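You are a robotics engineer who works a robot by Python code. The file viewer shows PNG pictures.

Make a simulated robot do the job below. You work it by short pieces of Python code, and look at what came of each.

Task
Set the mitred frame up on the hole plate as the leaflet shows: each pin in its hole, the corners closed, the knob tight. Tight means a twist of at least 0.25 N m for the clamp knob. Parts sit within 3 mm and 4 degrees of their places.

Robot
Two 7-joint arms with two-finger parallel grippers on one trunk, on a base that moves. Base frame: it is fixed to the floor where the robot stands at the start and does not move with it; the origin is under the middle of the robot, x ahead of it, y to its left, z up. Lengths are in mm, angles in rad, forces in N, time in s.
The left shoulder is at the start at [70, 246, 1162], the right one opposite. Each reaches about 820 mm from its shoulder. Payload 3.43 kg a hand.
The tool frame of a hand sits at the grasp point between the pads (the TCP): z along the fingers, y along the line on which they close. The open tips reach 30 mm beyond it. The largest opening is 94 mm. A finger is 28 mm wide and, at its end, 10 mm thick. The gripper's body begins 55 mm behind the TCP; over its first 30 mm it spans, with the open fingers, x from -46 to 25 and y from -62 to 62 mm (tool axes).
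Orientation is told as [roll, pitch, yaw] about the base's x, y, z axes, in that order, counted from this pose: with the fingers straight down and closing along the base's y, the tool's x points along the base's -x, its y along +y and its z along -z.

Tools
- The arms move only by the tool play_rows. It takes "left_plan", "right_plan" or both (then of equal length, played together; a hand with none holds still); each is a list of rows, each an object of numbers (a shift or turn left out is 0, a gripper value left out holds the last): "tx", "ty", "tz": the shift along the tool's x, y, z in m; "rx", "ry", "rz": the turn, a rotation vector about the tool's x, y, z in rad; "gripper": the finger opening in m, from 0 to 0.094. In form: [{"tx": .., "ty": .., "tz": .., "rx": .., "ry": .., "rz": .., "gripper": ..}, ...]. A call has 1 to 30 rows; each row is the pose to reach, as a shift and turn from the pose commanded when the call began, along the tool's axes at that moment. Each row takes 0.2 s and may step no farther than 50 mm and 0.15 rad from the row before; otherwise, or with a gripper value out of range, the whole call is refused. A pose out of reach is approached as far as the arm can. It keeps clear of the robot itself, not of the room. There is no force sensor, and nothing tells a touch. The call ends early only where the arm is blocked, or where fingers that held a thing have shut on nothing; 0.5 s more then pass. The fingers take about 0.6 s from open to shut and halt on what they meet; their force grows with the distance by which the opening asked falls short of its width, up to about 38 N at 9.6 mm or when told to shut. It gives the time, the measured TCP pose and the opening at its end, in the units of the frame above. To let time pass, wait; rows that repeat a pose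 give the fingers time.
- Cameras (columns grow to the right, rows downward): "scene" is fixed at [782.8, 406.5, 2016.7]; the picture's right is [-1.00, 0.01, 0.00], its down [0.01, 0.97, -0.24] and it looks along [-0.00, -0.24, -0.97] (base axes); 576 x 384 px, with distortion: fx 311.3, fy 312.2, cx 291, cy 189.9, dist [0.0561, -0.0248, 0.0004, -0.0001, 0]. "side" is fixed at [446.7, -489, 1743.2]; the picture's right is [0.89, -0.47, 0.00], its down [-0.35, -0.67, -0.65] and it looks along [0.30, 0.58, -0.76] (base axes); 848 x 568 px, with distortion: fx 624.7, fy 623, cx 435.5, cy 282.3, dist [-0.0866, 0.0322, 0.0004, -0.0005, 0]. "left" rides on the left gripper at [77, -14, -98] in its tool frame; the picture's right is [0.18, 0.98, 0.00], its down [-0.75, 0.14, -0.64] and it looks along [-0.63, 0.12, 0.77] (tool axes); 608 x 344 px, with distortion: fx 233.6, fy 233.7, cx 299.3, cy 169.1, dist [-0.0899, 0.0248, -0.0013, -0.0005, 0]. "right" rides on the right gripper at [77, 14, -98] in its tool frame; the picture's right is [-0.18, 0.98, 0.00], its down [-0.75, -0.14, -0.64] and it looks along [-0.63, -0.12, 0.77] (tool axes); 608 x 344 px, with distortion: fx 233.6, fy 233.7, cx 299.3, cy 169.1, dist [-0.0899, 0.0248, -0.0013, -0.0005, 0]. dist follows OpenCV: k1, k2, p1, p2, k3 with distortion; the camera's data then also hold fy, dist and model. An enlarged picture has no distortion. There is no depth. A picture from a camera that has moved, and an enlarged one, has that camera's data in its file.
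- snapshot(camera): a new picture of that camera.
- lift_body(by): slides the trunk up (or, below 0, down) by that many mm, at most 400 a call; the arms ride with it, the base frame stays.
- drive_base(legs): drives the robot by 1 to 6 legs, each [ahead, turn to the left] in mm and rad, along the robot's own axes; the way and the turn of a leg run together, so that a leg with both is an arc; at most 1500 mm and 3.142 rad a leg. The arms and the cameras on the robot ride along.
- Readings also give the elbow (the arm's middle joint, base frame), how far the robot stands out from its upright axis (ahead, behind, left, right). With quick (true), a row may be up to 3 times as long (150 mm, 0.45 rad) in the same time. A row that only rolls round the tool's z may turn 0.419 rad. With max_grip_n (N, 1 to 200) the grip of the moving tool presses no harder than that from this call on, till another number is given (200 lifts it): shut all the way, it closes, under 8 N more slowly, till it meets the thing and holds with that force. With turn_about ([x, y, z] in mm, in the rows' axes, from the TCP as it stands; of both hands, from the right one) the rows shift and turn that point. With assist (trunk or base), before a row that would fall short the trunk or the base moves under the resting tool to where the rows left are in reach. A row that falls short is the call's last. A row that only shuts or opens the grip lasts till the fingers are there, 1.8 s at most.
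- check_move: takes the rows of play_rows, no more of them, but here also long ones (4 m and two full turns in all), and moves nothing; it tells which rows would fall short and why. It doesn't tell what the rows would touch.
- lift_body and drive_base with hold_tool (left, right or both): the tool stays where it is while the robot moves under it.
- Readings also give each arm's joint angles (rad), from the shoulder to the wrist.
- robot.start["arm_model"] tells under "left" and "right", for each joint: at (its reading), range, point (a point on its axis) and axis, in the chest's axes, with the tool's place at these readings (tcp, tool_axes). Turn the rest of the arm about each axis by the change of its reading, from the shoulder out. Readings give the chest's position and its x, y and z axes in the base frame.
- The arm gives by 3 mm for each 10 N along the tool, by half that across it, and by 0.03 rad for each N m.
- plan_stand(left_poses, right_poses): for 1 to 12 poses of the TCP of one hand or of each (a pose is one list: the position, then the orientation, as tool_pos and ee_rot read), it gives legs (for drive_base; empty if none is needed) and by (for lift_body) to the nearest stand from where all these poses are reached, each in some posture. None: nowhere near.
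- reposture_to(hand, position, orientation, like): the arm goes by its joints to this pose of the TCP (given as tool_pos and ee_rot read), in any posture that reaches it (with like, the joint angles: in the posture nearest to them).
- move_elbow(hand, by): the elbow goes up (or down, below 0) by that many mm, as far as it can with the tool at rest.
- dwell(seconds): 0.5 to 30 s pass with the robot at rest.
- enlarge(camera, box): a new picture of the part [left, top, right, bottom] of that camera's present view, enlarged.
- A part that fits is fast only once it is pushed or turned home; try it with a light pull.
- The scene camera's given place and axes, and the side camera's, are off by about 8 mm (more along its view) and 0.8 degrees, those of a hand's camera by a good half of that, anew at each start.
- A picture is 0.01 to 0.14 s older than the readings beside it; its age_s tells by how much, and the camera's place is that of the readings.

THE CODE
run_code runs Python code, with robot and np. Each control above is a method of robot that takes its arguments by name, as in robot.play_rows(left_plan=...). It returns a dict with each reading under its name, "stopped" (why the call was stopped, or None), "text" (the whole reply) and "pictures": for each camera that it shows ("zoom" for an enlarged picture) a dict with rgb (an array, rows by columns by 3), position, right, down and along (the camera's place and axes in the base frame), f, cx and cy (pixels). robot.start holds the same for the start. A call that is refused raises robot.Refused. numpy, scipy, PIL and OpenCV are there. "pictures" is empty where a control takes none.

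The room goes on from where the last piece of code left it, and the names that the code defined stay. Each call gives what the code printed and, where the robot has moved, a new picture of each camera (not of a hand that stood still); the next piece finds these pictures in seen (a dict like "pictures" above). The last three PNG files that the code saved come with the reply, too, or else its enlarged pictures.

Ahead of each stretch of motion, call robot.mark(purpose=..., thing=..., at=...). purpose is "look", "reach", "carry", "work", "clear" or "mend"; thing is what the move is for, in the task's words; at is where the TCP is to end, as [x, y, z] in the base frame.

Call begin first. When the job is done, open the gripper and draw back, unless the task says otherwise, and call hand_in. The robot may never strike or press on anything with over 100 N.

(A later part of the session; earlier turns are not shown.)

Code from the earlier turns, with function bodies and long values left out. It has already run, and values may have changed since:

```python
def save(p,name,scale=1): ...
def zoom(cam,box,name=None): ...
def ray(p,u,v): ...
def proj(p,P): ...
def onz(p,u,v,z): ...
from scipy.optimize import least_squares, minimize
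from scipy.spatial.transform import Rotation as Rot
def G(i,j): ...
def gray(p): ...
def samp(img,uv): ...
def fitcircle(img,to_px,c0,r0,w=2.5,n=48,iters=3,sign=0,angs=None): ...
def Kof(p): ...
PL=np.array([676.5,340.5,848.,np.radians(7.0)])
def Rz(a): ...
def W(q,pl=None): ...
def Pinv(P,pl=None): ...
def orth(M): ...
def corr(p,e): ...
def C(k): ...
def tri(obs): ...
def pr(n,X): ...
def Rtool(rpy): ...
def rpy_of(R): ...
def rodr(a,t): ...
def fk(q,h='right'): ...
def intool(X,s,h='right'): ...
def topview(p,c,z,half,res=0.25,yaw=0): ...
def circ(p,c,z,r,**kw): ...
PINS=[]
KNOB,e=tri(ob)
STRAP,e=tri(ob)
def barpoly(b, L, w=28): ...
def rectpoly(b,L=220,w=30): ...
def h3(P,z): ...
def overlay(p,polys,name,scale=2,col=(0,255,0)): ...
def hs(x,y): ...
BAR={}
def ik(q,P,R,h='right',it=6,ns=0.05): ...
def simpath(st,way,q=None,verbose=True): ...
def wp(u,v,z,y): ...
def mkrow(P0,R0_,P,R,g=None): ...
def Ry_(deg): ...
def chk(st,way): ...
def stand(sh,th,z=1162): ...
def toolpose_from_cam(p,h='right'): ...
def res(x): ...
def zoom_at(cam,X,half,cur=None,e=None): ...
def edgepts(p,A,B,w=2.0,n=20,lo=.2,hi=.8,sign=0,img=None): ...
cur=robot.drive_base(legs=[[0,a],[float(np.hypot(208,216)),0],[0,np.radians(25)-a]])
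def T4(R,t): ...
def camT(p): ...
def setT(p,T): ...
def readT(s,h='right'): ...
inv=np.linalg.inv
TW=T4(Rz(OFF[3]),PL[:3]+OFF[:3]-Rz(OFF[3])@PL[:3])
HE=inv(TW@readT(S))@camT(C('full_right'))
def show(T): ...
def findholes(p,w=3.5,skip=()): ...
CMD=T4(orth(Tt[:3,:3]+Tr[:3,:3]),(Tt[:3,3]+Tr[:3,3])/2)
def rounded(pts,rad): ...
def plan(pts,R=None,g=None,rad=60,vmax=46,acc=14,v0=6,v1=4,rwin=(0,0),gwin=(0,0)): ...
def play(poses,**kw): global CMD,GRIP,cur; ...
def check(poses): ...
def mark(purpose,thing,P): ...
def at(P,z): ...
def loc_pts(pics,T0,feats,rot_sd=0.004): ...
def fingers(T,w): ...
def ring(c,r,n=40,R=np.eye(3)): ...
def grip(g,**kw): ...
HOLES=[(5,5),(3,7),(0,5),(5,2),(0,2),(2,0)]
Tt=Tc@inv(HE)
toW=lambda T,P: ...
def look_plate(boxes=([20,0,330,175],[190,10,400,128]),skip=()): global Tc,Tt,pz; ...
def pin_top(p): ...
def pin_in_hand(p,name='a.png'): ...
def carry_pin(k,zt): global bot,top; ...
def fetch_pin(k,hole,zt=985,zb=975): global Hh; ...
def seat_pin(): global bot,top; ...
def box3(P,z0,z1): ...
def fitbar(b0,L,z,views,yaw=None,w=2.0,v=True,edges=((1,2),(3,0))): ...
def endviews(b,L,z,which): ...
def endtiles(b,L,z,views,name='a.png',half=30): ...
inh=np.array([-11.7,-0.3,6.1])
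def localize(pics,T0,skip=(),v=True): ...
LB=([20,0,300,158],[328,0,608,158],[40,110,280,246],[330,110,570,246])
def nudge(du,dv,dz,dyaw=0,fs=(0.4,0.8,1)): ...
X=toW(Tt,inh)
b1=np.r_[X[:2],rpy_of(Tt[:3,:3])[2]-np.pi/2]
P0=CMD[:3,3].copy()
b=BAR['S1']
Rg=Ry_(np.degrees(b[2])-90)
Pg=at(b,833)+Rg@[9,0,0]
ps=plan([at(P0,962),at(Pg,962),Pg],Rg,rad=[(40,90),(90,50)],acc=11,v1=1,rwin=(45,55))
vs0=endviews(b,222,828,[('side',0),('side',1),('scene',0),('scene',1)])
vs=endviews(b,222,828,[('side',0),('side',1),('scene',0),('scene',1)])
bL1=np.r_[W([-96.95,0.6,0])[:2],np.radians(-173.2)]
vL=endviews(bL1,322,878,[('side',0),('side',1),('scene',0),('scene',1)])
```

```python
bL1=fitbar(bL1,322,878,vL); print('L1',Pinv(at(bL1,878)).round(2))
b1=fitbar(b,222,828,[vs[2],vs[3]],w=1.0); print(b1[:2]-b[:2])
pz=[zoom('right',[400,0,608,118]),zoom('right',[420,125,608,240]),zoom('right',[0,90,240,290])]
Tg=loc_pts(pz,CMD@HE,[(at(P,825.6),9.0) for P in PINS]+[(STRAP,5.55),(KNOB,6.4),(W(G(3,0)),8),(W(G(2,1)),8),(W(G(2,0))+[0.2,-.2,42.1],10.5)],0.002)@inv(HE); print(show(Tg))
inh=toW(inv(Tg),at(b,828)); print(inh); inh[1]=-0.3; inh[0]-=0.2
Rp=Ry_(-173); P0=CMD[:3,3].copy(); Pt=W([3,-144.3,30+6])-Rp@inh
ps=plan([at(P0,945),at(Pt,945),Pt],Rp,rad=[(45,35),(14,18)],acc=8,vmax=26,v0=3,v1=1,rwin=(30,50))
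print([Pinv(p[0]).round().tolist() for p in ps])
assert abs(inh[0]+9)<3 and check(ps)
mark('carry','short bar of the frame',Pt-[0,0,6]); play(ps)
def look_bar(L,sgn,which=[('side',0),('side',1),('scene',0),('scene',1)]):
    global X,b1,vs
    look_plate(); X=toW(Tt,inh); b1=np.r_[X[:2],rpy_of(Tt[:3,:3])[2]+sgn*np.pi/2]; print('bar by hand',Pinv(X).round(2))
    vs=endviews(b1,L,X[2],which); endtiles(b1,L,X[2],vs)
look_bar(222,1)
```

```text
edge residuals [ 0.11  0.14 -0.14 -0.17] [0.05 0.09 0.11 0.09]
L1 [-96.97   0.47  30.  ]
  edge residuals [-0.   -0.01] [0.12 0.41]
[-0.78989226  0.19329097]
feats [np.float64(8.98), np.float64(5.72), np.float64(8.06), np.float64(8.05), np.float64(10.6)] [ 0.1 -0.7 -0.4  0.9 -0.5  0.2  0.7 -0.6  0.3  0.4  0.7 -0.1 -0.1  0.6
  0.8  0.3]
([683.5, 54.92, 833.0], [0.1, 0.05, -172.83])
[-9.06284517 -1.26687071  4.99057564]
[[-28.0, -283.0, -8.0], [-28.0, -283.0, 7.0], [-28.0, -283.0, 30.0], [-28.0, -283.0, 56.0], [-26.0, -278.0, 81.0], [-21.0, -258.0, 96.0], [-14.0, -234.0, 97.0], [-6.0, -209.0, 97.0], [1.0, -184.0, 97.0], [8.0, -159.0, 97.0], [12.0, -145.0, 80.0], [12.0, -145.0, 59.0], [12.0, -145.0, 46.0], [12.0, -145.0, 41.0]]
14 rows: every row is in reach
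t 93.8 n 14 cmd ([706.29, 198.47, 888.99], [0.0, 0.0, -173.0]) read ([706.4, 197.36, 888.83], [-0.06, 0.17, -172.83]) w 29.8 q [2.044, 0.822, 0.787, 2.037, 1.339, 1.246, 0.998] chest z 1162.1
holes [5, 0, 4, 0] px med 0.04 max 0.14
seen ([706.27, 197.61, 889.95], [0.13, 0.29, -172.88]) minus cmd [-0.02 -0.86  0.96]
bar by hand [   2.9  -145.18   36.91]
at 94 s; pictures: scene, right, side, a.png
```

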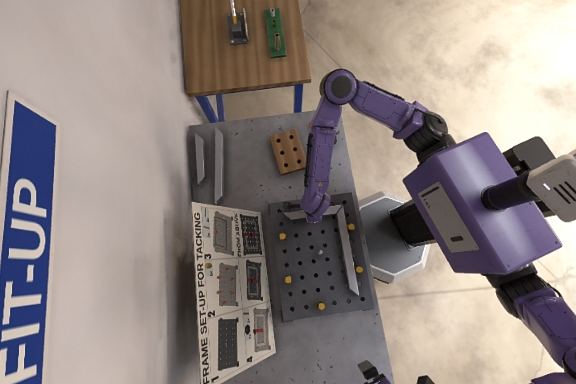

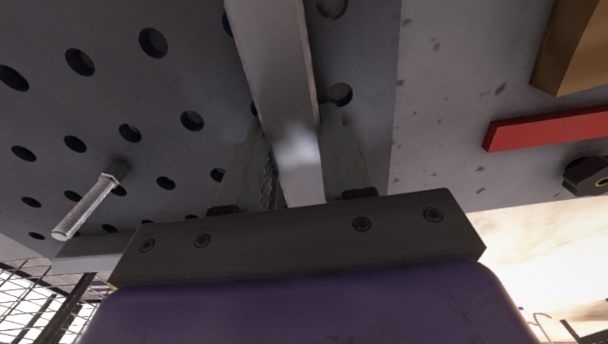

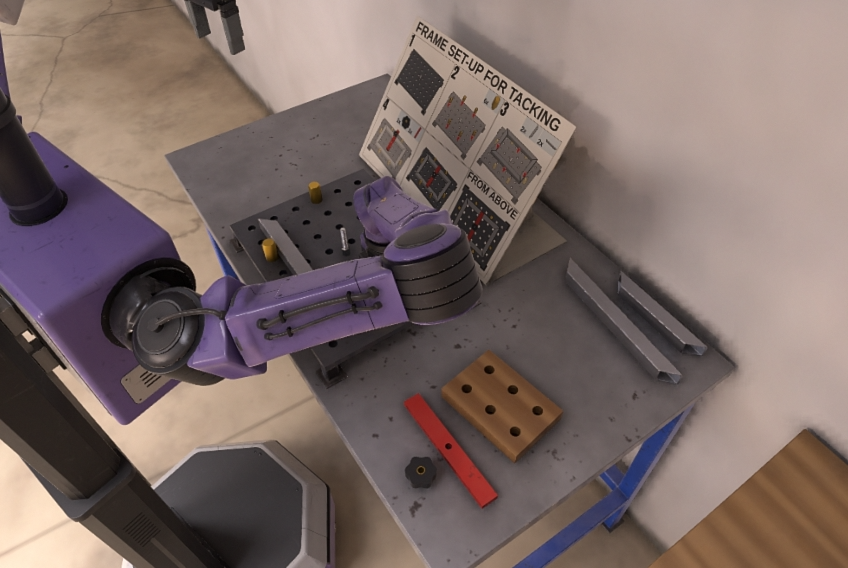

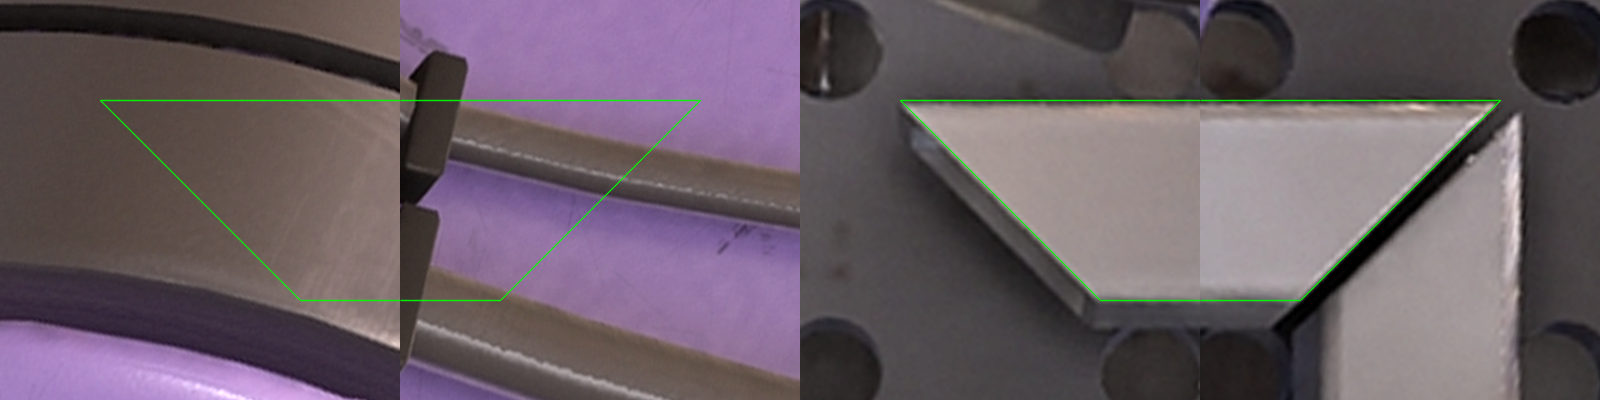

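```python
nudge(-2.7,-0.1,-5.6,-0.05)
look_bar(222,1,[('scene',0),('scene',1)])
```

```text
t 94.7 n 3 cmd ([703.63, 198.04, 883.39], [0.0, 0.0, -173.05]) read ([703.7, 196.27, 884.23], [0.06, 0.17, -172.83]) w 29.8 q [2.033, 0.822, 0.782, 2.042, 1.326, 1.234, 1.014] chest z 1162.1
holes [5, 0, 4, 0] px med 0.05 max 0.11
seen ([703.56, 196.63, 884.35], [0.15, 0.33, -172.92]) minus cmd [-0.07 -1.41  0.95]
bar by hand [ 9.0000e-02 -1.4582e+02  3.1300e+01]
at 95 s; pictures: scene, right, side, a.png
```

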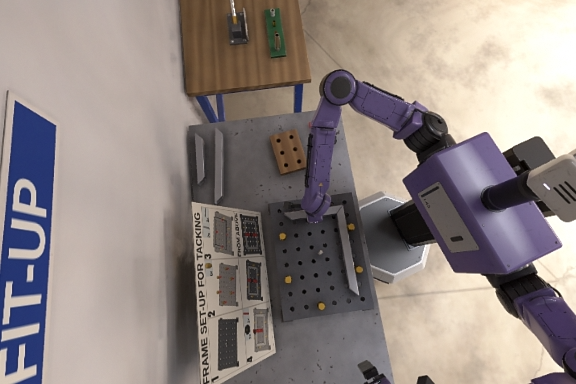

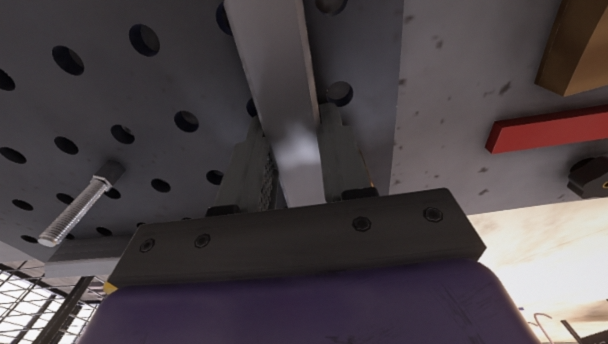

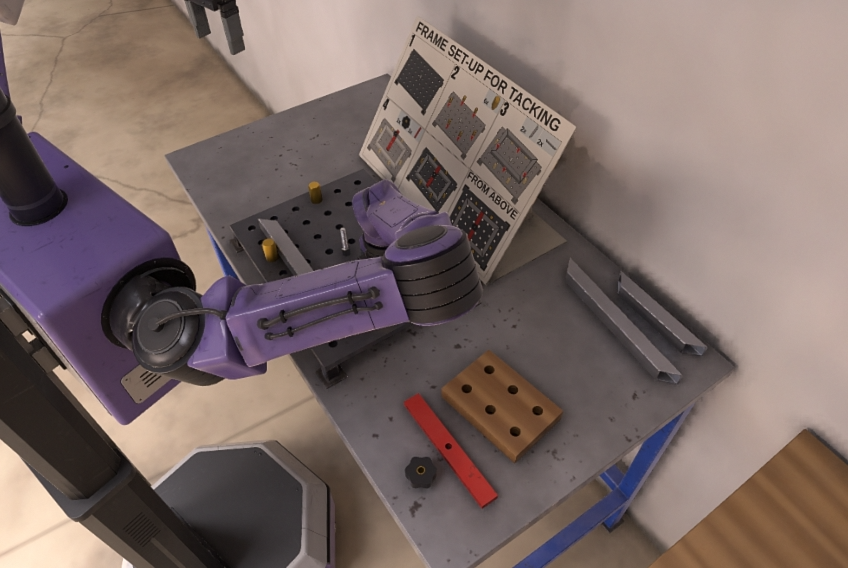

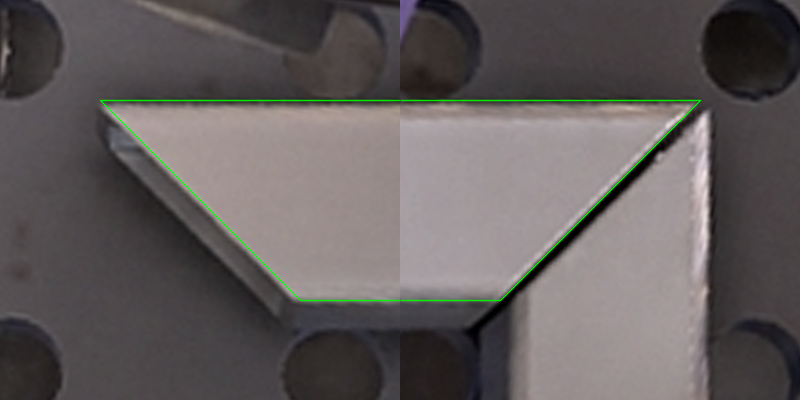

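```python
nudge(-1.25,0.25,-1.9,-0.05,fs=(0.6,1))
look_bar(222,1,[('scene',0),('scene',1)])
```

```text
t 95.2 n 2 cmd ([702.35, 198.14, 881.49], [0.0, 0.0, -173.1]) read ([702.5, 196.77, 881.83], [0.06, 0.17, -172.83]) w 29.8 q [2.032, 0.82, 0.782, 2.044, 1.323, 1.232, 1.018] chest z 1162.1
holes [5, 0, 5, 0] px med 0.05 max 0.17
seen ([702.76, 196.6, 883.18], [0.15, 0.34, -172.89]) minus cmd [ 0.4  -1.54  1.69]
bar by hand [  -0.71 -145.76   30.13]
at 95 s; pictures: scene, side, a.png
```

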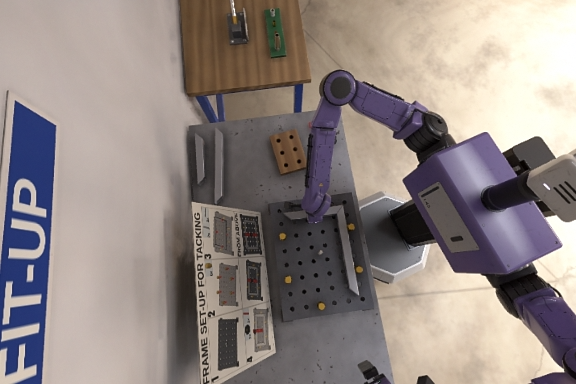

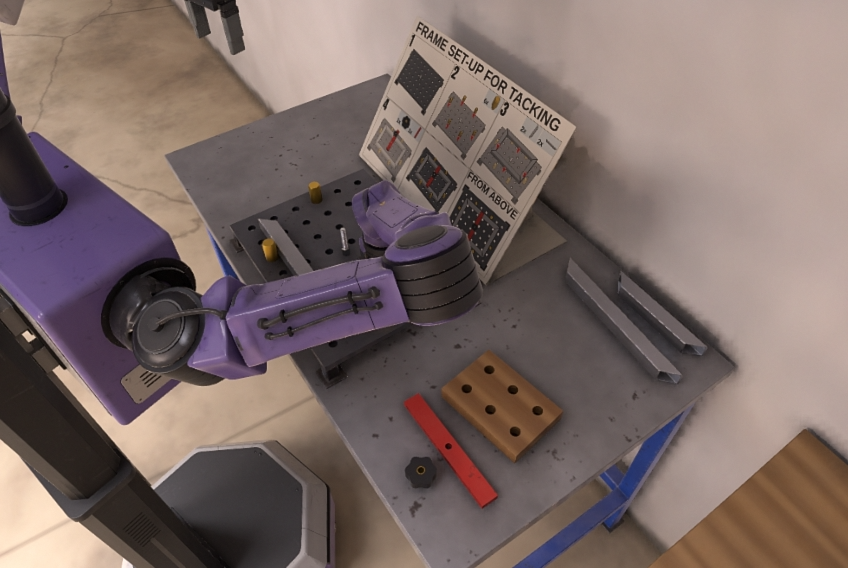

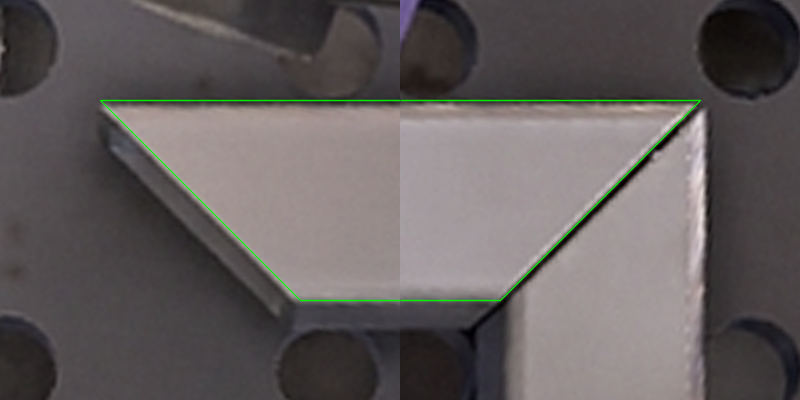

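```python
mark('work','short bar of the frame',CMD[:3,3])
nudge(-0.75,0.35,0.3,0,fs=(1,))
look_bar(222,1,[('scene',0),('scene',1)])
```

```text
t 95.7 n 1 cmd ([701.57, 198.4, 881.79], [0.0, 0.0, -173.1]) read ([702.4, 195.97, 882.63], [0.06, 0.17, -172.83]) w 29.8 q [2.032, 0.82, 0.782, 2.046, 1.323, 1.232, 1.019] chest z 1162.1
holes [5, 0, 4, 0] px med 0.05 max 0.13
seen ([702.14, 196.59, 883.18], [0.16, 0.35, -172.86]) minus cmd [ 0.57 -1.8   1.39]
bar by hand [  -1.32 -145.7    30.13]
at 96 s; pictures: scene, side, a.png
```

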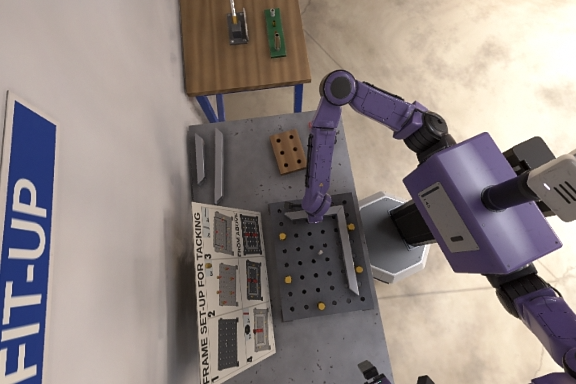

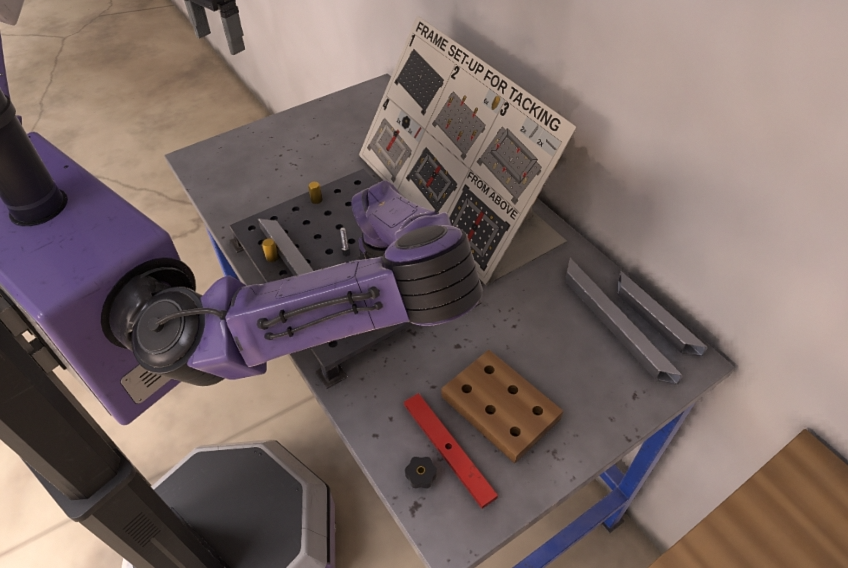

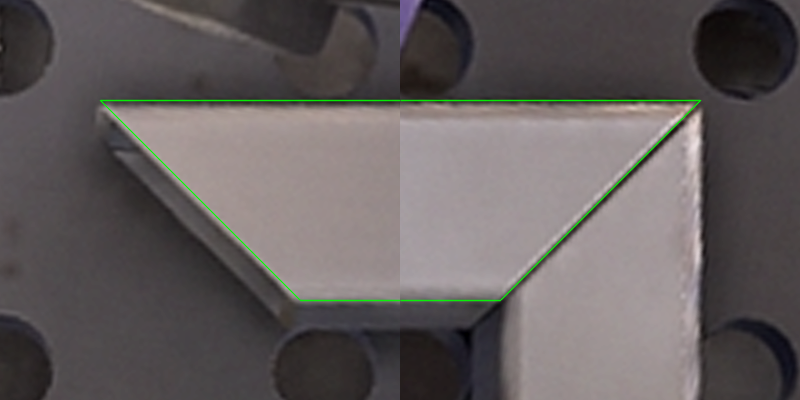

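```python
P0=CMD[:3,3].copy()
mark('clear','short bar of the frame',at(P0,940)); grip(44)
ps=plan([at(P0,955),[866,43,950]],Ry_(-76),rad=[(35,70)],acc=11,v1=6,rwin=(45,0))
assert check(ps)
mark('reach','long bar of the frame',at(BAR['L2'],833)); play(ps)
def chestT(s): return T4(orth(np.array(s['chest axes']).T),s['chest position'])
def drive(legs):
    global cur,CMD
    before=cur; cur=robot.drive_base(legs=legs); print(cur['text'])
    d=cur['right_ee_rot'][2]-before['right_ee_rot'][2]; M=TW@readT(cur)
    CMD=T4(Rz(d)@CMD[:3,:3],M[:3,3]); print(show(CMD),show(M))
drive([[235,-0.21]])
bS1=np.r_[W([-1.3,-145.7,0])[:2],np.radians(-82.87)]
vS=endviews(bS1,222,878,[('scene',0),('scene',1)]); endtiles(bS1,222,878,vS)
```

```text
t 96.3 n 1 cmd ([701.57, 198.4, 881.79], [0.0, 0.0, -173.1]) read ([701.4, 196.17, 882.83], [0.11, 0.34, -172.89]) w 43.7 q [2.032, 0.822, 0.782, 2.049, 1.321, 1.23, 1.023] chest z 1162.1
15 rows: every row is in reach
t 99.9 n 15 cmd ([866.0, 43.0, 950.0], [0.0, 0.0, -76.0]) read ([865.77, 42.83, 950.93], [0.29, 0.17, -76.06]) w 43.7 q [2.25, 1.026, 0.602, 1.587, 1.504, 1.44, -1.489] chest z 1162.1
time_s: 102.3
left_tool_pos: [897.1, 658.5, 1193.5]
left_ee_rot: [0.0, -0.001, 0.202]
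left_gripper_width: 94.2
left_joint angles: [2.808, 0.309, 0.225, 1.485, 0.136, -1.667, 0.693]
left_elbow: [563.0, 645.0, 1415.7]
right_tool_pos: [1038.9, -8.6, 952.4]
right_ee_rot: [0.003, -0.001, -1.533]
right_gripper_width: 43.7
right_joint angles: [2.246, 1.023, 0.602, 1.583, 1.506, 1.442, -1.489]
right_elbow: [752.1, -143.3, 1247.0]
trunk travel left (down, up): [-743.0, 97.0]
robot x, y, heading: [445.7, 284.3, 0.203]
stands out: [577.0, 272.0, 393.0, 558.0]
chest position: [444.1, 285.9, 1163.2]
chest axes: [[0.9798, 0.1998, 0.0008], [-0.1998, 0.9798, -0.0001], [-0.0008, 0.0, 1.0]]
([1040.69, -14.33, 951.63], [0.0, 0.0, -87.86]) ([1040.69, -14.33, 951.63], [0.17, -0.06, -87.92])
at 102 s; pictures: scene, right, left, side, a.png
```

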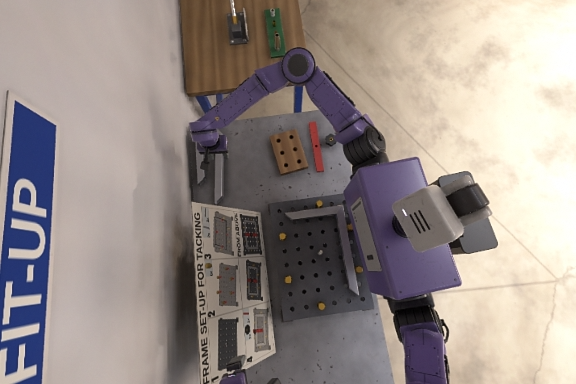

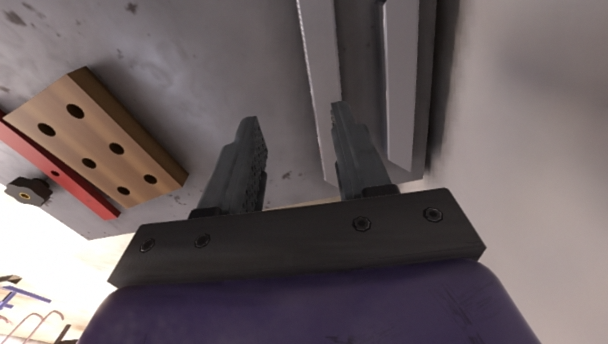

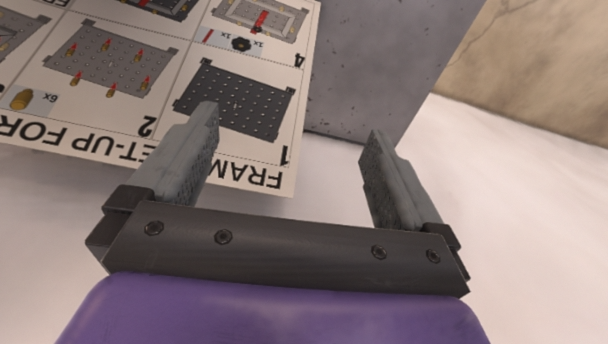

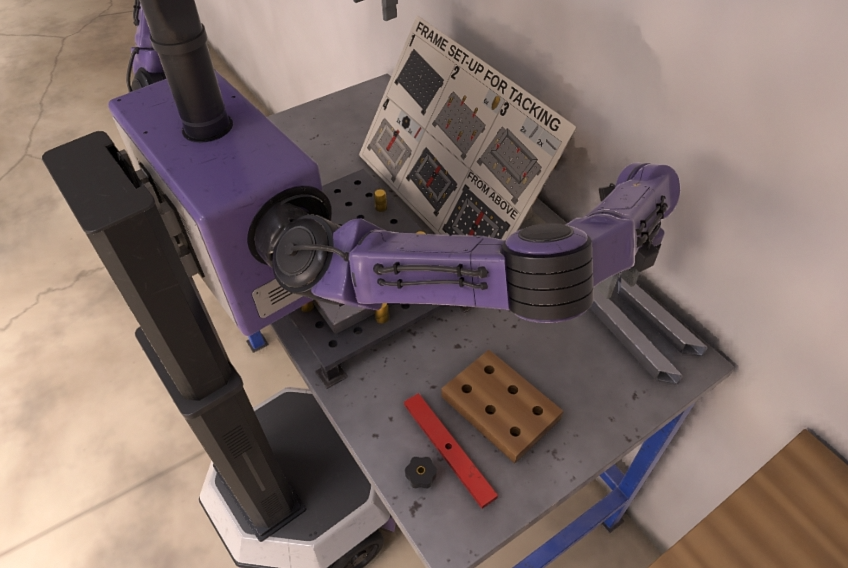

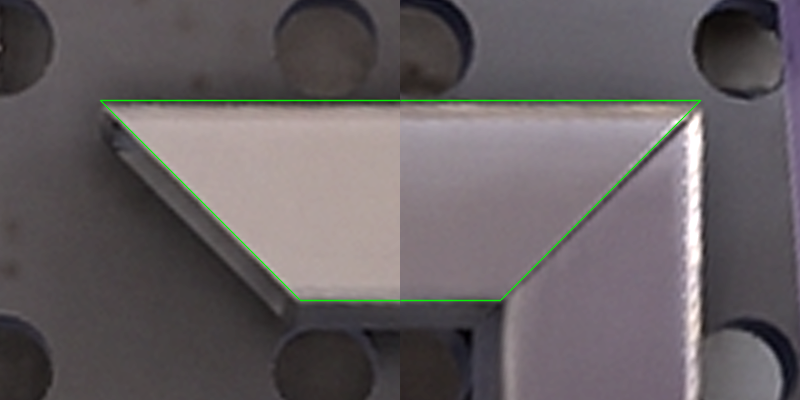

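```python
bS1=fitbar(bS1,222,878,vS,w=1); print('S1',Pinv(at(bS1,878)).round(2))
FE=[(at(P,825.6),9.0) for P in PINS]+[(STRAP,5.55),(KNOB,6.4)]
Tg=loc_pts([zoom('right',[0,90,200,215])],CMD@HE,FE,0.002)@inv(HE); print(show(Tg))
b=BAR['L2']; Rg=Ry_(np.degrees(b[2])-90); Pg=at(b,833)
ps=plan([at(Pg,905),Pg],Rg,rad=[(40,25)],acc=11,v1=1)
assert np.linalg.norm(Tg[:3,3]-CMD[:3,3])<3.5 and check(ps)
mark('reach','long bar of the frame',Pg); play(ps); grip(0)
vs=endviews(b,322,828,[('side',0),('side',1),('scene',0),('scene',1)]); endtiles(b,322,828,vs,'b.png')
```

```text
edge residuals [-0.01 -0.  ] [0.08 0.08]
S1 [  -1.12 -145.41   30.  ]
feats [np.float64(9.0), np.float64(8.95), np.float64(8.92), np.float64(9.0), np.float64(8.95), np.float64(8.91), np.float64(5.67)] [-0.  -0.4  0.3 -0.1  0.  -0.2 -0.3  0.4 -0.   0.2  0.   0.2  0.  -0.3
  0.  -0.9  0.2  0.6  0.3  0.6]
([1040.94, -13.41, 950.39], [0.08, 0.06, -87.9])
7 rows: every row is in reach
t 104.1 n 7 cmd ([1065.32, -16.64, 833.0], [0.0, 0.0, -87.9]) read ([1066.58, -17.97, 833.03], [0.06, -0.06, -87.92]) w 43.7 q [1.859, 0.901, 0.693, 1.351, 1.62, 1.168, -1.466] chest z 1162.4
t 105.1 n 1 cmd ([1065.32, -16.64, 833.0], [0.0, 0.0, -87.9]) read ([1066.58, -18.27, 832.93], [0.06, -0.06, -87.92]) w 29.7 q [1.859, 0.901, 0.693, 1.349, 1.62, 1.168, -1.468] chest z 1162.4
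at 105 s; pictures: scene, right, side, b.png
```

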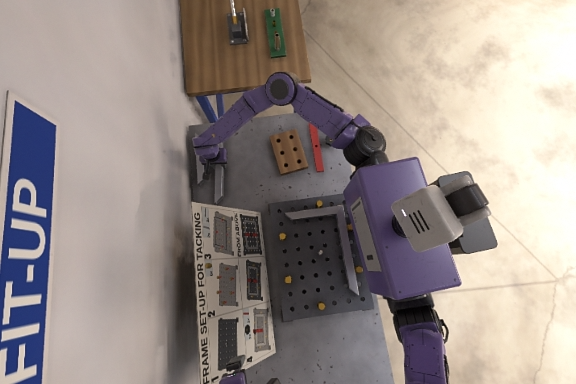

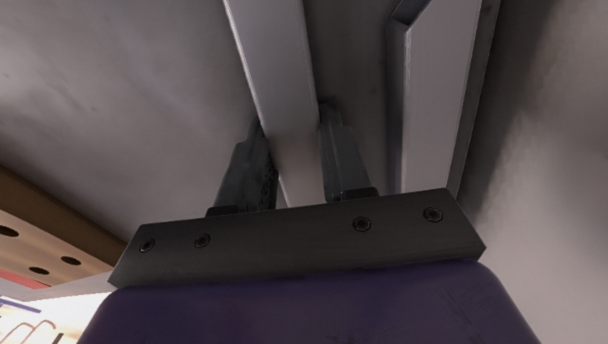

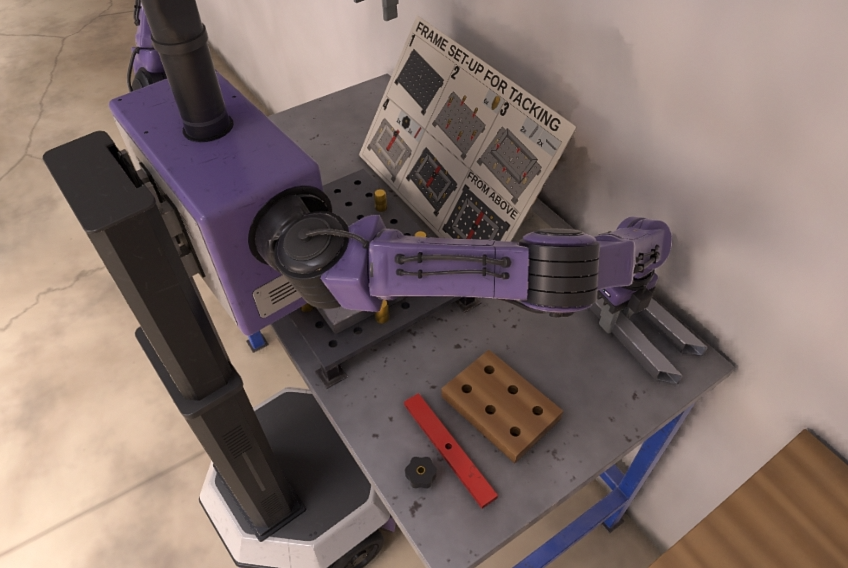

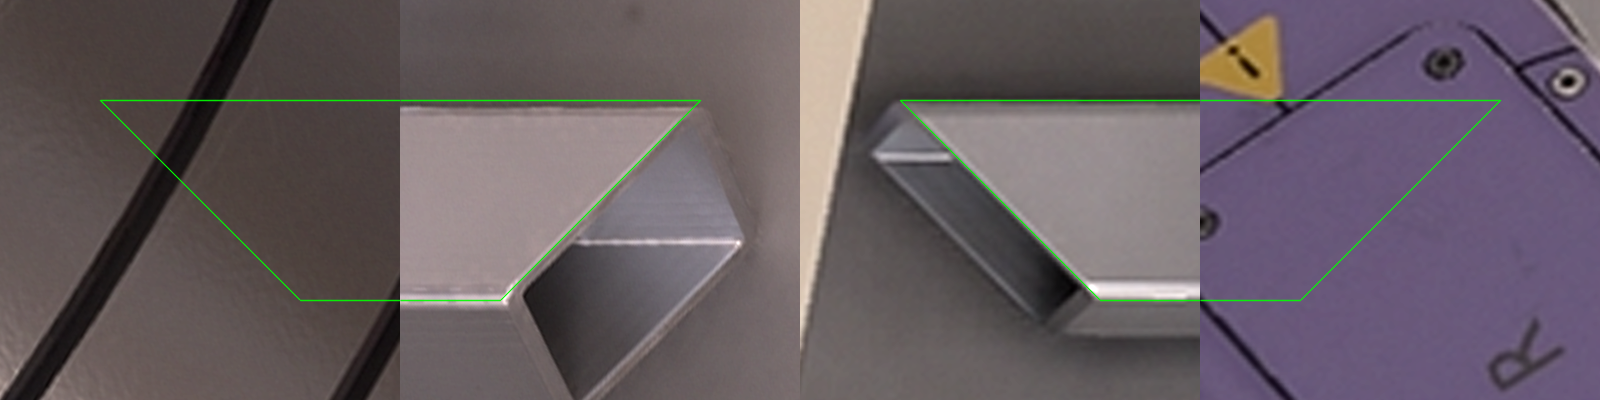

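```python
Tg=loc_pts([zoom('right',[0,215,130,295])],CMD@HE,FE,0.002)@inv(HE); print(show(Tg))
inh=toW(inv(Tg),at(b,828)); print(inh); inh[1]=-0.3
Rp=Ry_(-83.1); P0=CMD[:3,3].copy(); Pt=W([94.3,4.5,30+6])-Rp@inh
ps=plan([at(P0,925),[868,-10,945],[838,190,948],at(Pt,948),Pt],Rp,rad=[(70,70),(90,90),(80,80),(55,25)],acc=8,vmax=38,v0=3,v1=1,rwin=(150,70))
lf=np.array([[200.8,-44.1],[376.1,258.9]])
def leafdist(X):
    Q=Pinv(X); d=(lf[1]-lf[0]); L=np.linalg.norm(d); d/=L; a=Q[:,[0,2]]-lf[0]; t=np.clip(a@d,0,L)
    return np.sqrt(((a-t[:,None]*d)**2).sum(1)+np.maximum(0,-190-Q[:,1])**2).min()
pts=np.array([[x,15,z] for x in np.linspace(-161,161,12) for z in (5,35)]+[[110,35,-100],[0,55,-70],[0,60,-190]])
print('leaflet clearance',min(leafdist(pts@R.T+P) for P,R,_ in ps))
assert abs(inh[0])<3 and check(ps)
mark('carry','long bar of the frame',Pt-[0,0,6]); play(ps)
look_bar(322,1)
```

```text
feats [np.float64(8.98), np.float64(9.07), np.float64(9.01)] [ 0.1 -0.6 -0.2  0.2  0.1  0.2  0.1 -0.5  0.4  0.7  0.4  0.3]
([1065.56, -16.37, 832.01], [0.07, 0.07, -87.9])
[-0.26325955 -0.25674698  4.00832026]
leaflet clearance 34.019697310670814
22 rows: every row is in reach
t 109.9 n 22 cmd ([769.81, 356.76, 888.01], [0.0, 0.0, -83.1]) read ([771.23, 357.07, 884.83], [0.11, -0.11, -83.11]) w 29.7 q [1.895, 0.204, 1.056, 2.047, 1.337, 1.223, -0.098] chest z 1165.7
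holes [5, 0, 3, 0] px med 0.05 max 0.16
seen ([770.29, 357.96, 885.75], [0.22, 0.07, -83.14]) minus cmd [ 0.47  1.2  -2.26]
bar by hand [94.93  5.64 33.74]
at 110 s; pictures: scene, right, side, a.png
```

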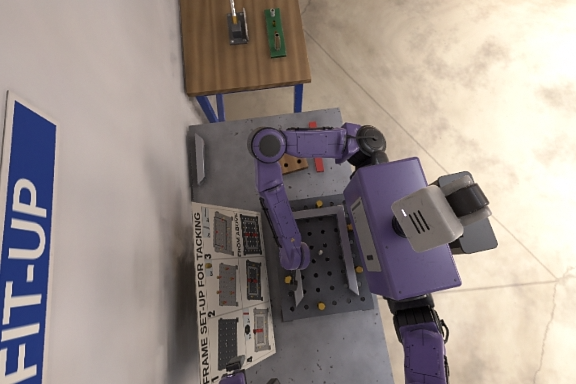

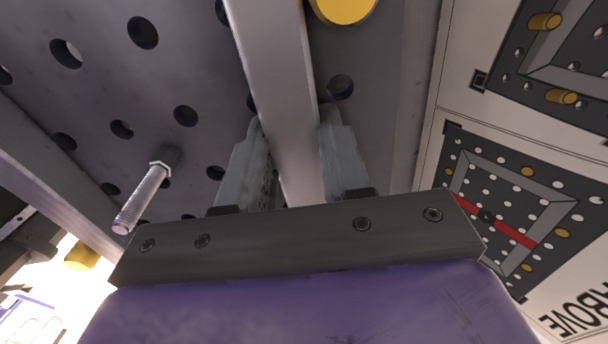

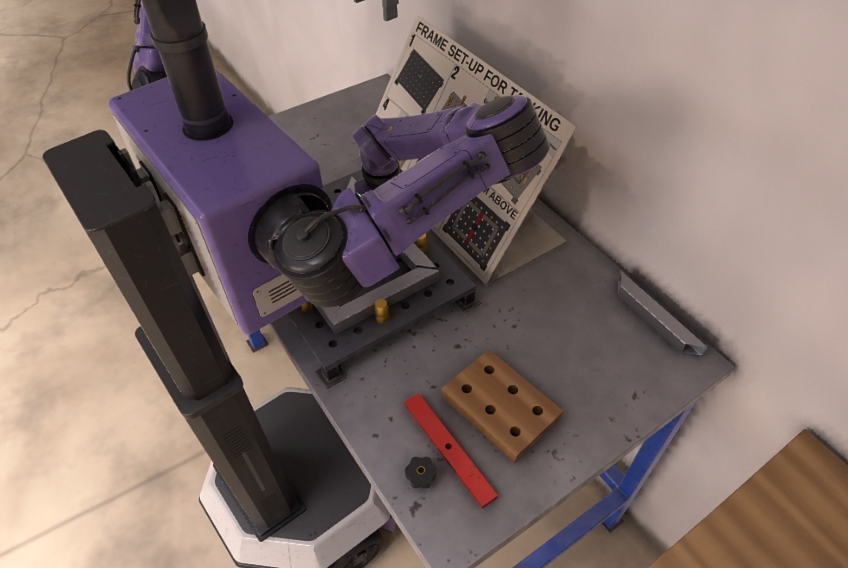

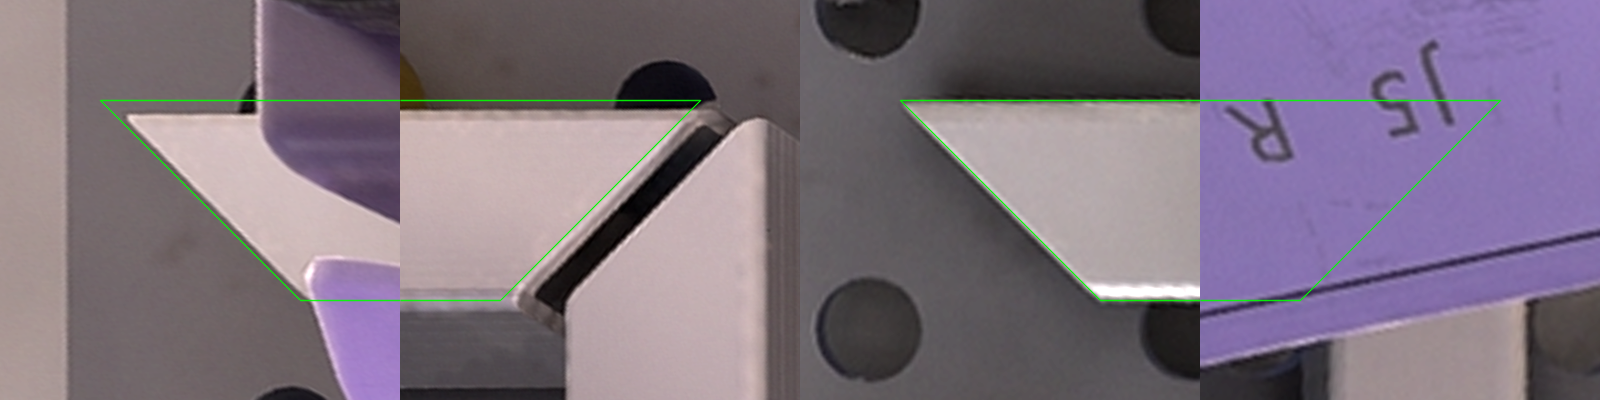

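```python
inh[2]=4.9; inh[0]-=0.15
nudge(0.2,-3.0,-1.6,0,fs=(0.55,1))
look_bar(322,1,[('side',1),('scene',0)])
```

```text
t 110.6 n 2 cmd ([770.38, 353.8, 886.41], [0.0, 0.0, -83.1]) read ([770.53, 355.07, 883.83], [0.11, -0.11, -83.11]) w 29.7 q [1.894, 0.209, 1.051, 2.053, 1.332, 1.218, -0.096] chest z 1165.7
holes [5, 0, 3, 0] px med 0.07 max 0.17
seen ([770.73, 355.51, 883.97], [0.2, 0.08, -83.16]) minus cmd [ 0.35  1.71 -2.44]
bar by hand [95.08  3.01 31.07]
at 111 s; pictures: scene, side, a.png
```

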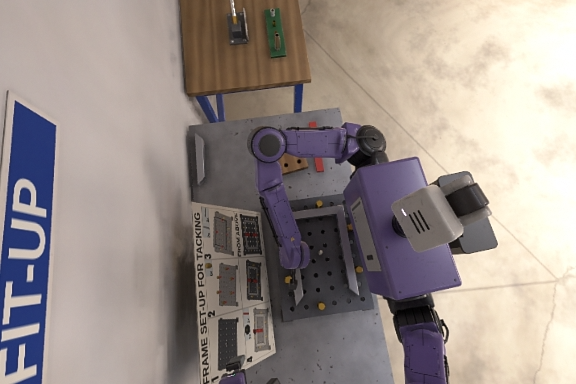

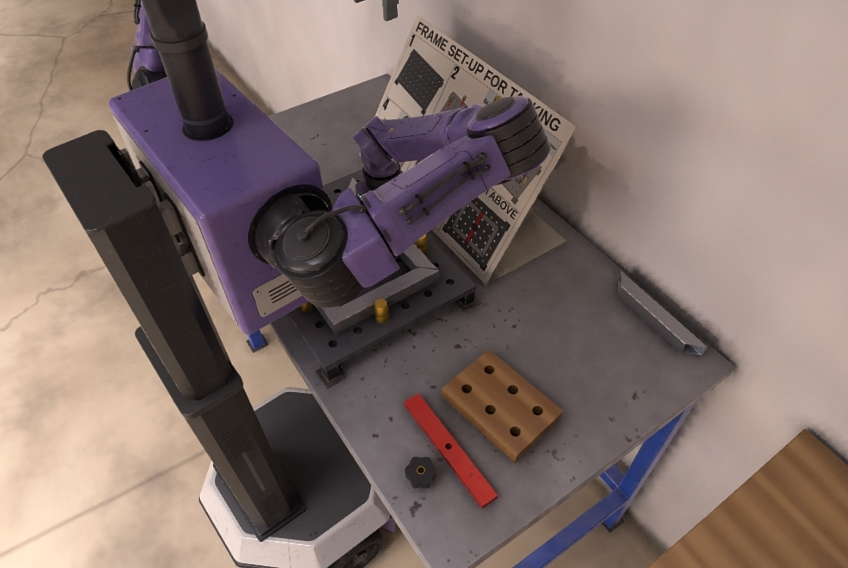

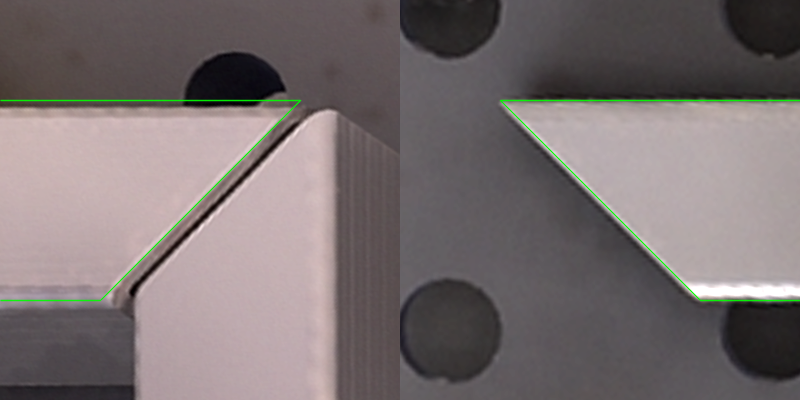

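```python
mark('work','long bar of the frame',CMD[:3,3]+[0,-2,-1])
nudge(0.15,-2.5,-1.4,0,fs=(0.65,1))
look_bar(322,1,[('side',1),('scene',0)])
```

```text
t 111.5 n 2 cmd ([770.83, 351.34, 885.01], [0.0, 0.0, -83.1]) read ([772.33, 352.37, 882.63], [0.06, 0.06, -83.11]) w 29.7 q [1.895, 0.22, 1.047, 2.058, 1.328, 1.213, -0.096] chest z 1165.7
holes [5, 0, 4, 0] px med 0.06 max 0.20
seen ([771.56, 353.23, 883.33], [0.18, 0.22, -83.13]) minus cmd [ 0.73  1.89 -1.68]
bar by hand [95.62  0.66 30.42]
at 112 s; pictures: scene, side, a.png
```

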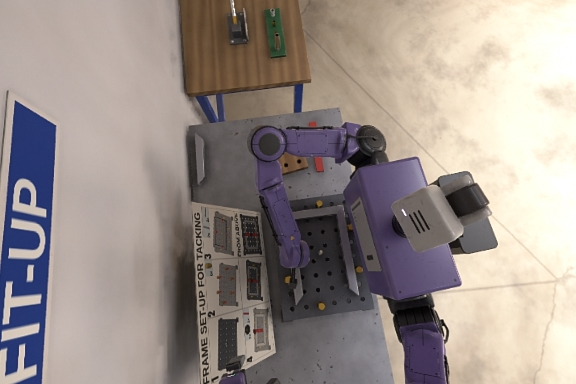

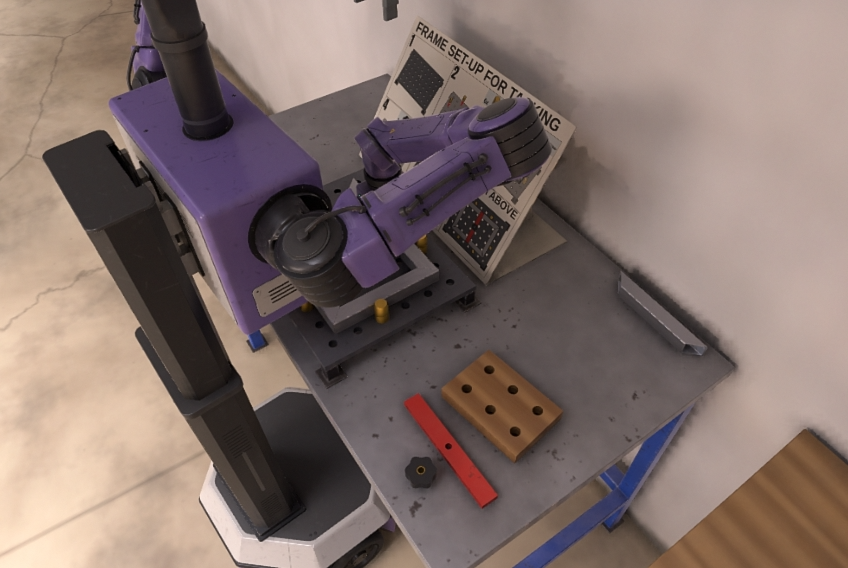

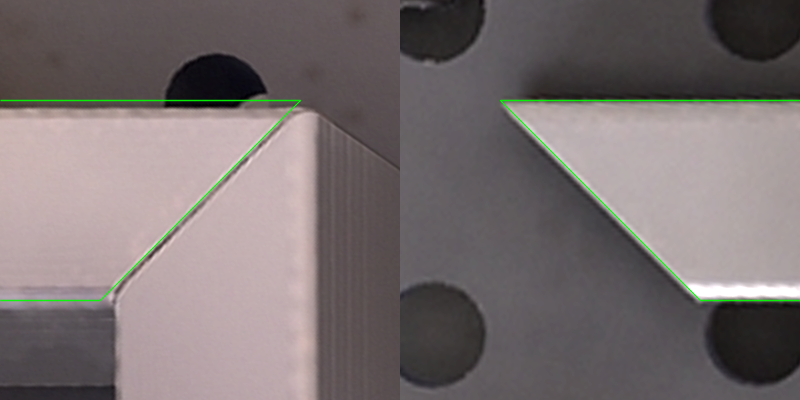

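```python
CMD[:3,3]+=[0.4,1.0,-1.3]
P0=CMD[:3,3].copy(); b=BAR['S2']; Rg=Ry_(np.degrees(b[2])-90); Pg=at(b,833.5)+Rg@[9,0,0]
mark('clear','long bar of the frame',at(P0,940)); grip(44)
ps=plan([at(P0,950),[838,190,950],[905,10,945],at(Pg,915),at(Pg,875)],Rg,rad=[(28,55),(80,80),(90,90),(70,28)],acc=8,vmax=44,v1=1,rwin=(45,55))
pts=np.array([[110,35,-100],[0,55,-70],[0,60,-190],[14,40,30]]); print('leaflet clearance',min(leafdist(pts@R.T+P) for P,R,_ in ps))
assert check(ps+[(Pg,Rg,None)])
mark('reach','short bar of the frame',Pg); play(ps)
p=zoom_at('side',at(Pg,960),130); 
wall=[W([[478,v,z] for v,z in [(-430,-50),(-430,280)]])]
overlay(p,wall,'a.png',1)
save(zoom('scene',[262,190,385,325]),'b.png',2)
```

```text
t 112.1 n 1 cmd ([771.23, 352.34, 883.71], [0.0, 0.0, -83.1]) read ([772.63, 352.56, 882.63], [0.06, 0.06, -83.11]) w 43.8 q [1.894, 0.22, 1.047, 2.056, 1.328, 1.213, -0.099] chest z 1165.7
leaflet clearance 67.35314561678501
21 rows: every row is in reach
t 116.5 n 20 cmd ([1139.99, -34.42, 875.0], [0.0, 0.0, -83.88]) read ([1140.65, -36.18, 876.53], [-0.06, 0.23, -84.02]) w 43.8 q [1.747, 0.714, 0.775, 0.878, 1.759, 1.375, -1.88] chest z 1165.7
at 117 s; pictures: scene, right, side, a.png, b.png
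```

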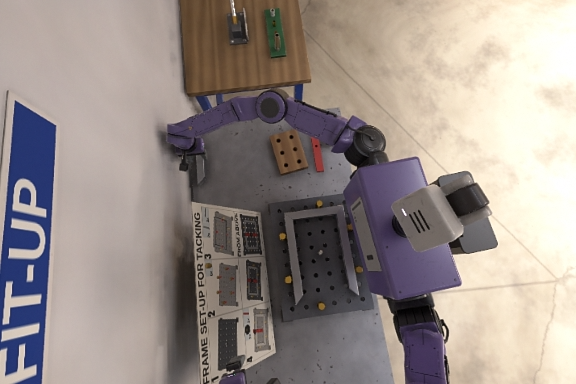

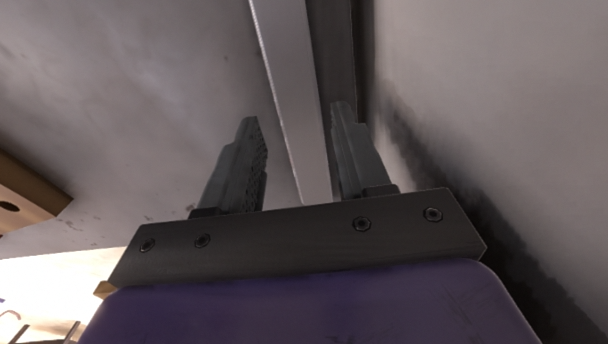

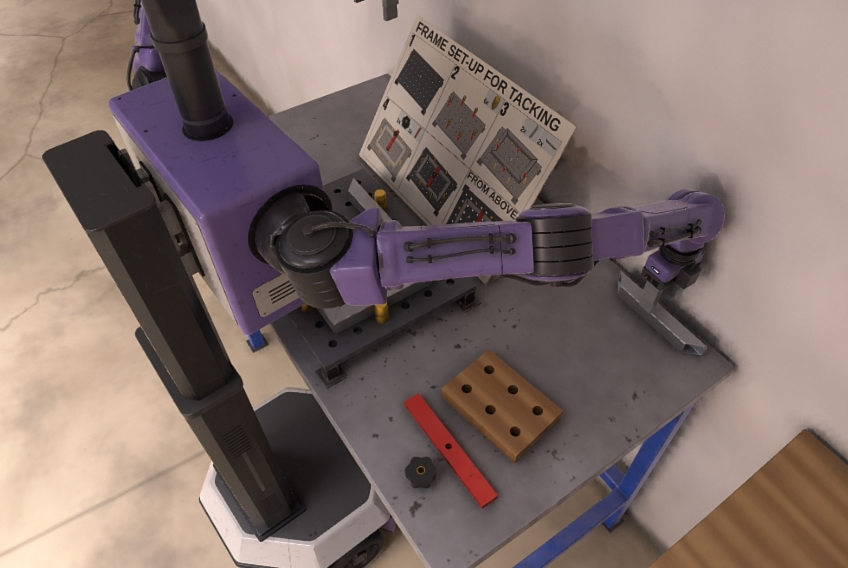

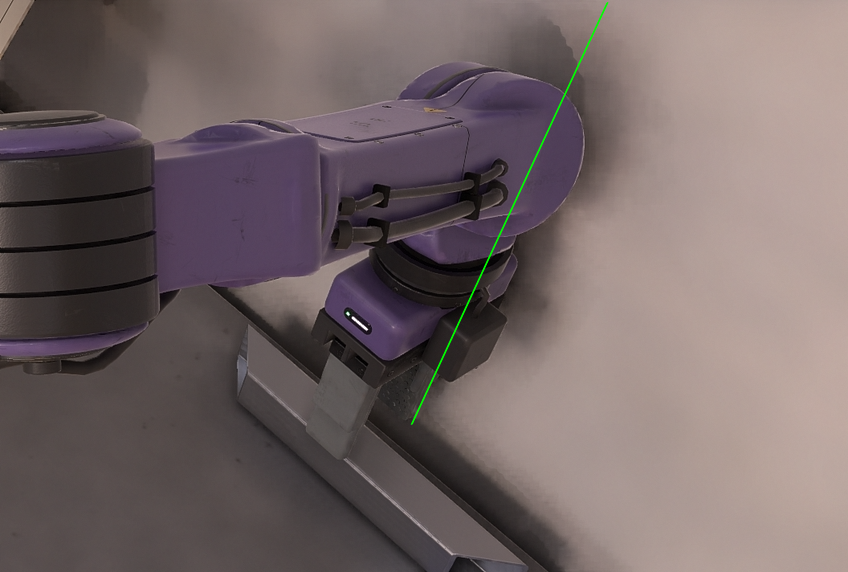

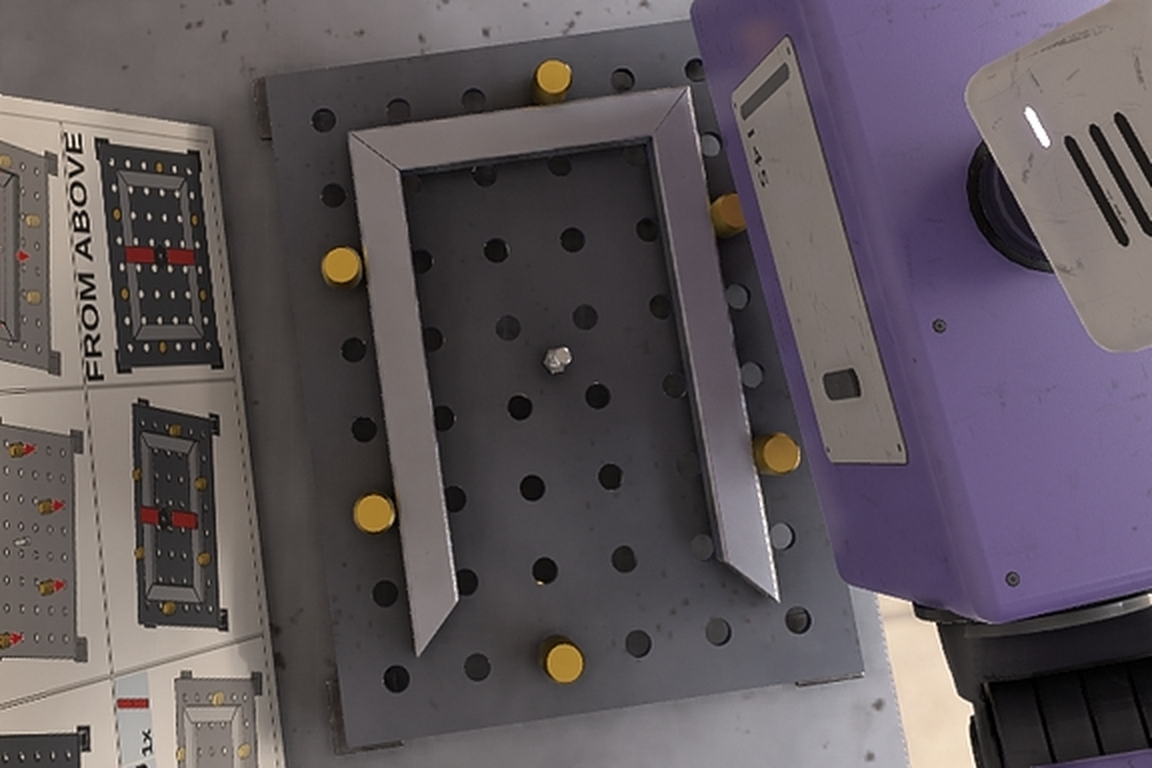

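```python
bL2=np.r_[W([95.6,0.5,0])[:2],np.radians(6.87)]
vL2=endviews(bL2,322,878,[('scene',0),('side',0)]); vL1=endviews(bL1,322,878,[('scene',1)])
def mitre(b,L,view):
    p,e=view; P=h3(barpoly(b[:3],L,30),878); i,j=((1,2),(3,0))[e]
    uv,off=edgepts(p,P[i],P[j],w=1.2,sign=-1); return Pinv([onz(p,*q,878) for q in uv])[:,:2]
for v in vL2: m=mitre(bL2,322,v); print('far-left mitre v-u',np.median(m[:,1]-m[:,0]).round(2))
m=mitre(bL1,322,vL1[0]); print('near-left mitre v+u',np.median(m[:,1]+m[:,0]).round(2))
play(plan([Pg],acc=11,v1=1)); grip(0)
vs=endviews(b,222,828,[('side',0),('side',1),('scene',0),('scene',1)]); endtiles(b,222,828,vs,'b.png')
inh=toW(inv(TW@readT(cur)),at(b,828)); print(inh, toW(inv(CMD),at(b,828)))
```

```text
far-left mitre v-u 51.32
far-left mitre v-u 50.79
near-left mitre v+u 49.77
t 117.8 n 4 cmd ([1139.99, -34.42, 833.5], [0.0, 0.0, -83.88]) read ([1140.25, -36.28, 834.03], [-0.06, 0.23, -84.02]) w 43.8 q [1.628, 0.675, 0.81, 0.792, 1.794, 1.312, -1.887] chest z 1165.7
t 118.5 n 1 cmd ([1139.99, -34.42, 833.5], [0.0, 0.0, -83.88]) read ([1140.15, -36.48, 834.13], [-0.06, 0.23, -84.02]) w 29.7 q [1.627, 0.675, 0.81, 0.791, 1.794, 1.312, -1.887] chest z 1165.7
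[-6.96278882  0.08522666  6.10307744] [-9.   0.   5.5]
at 119 s; pictures: scene, right, side, b.png
```

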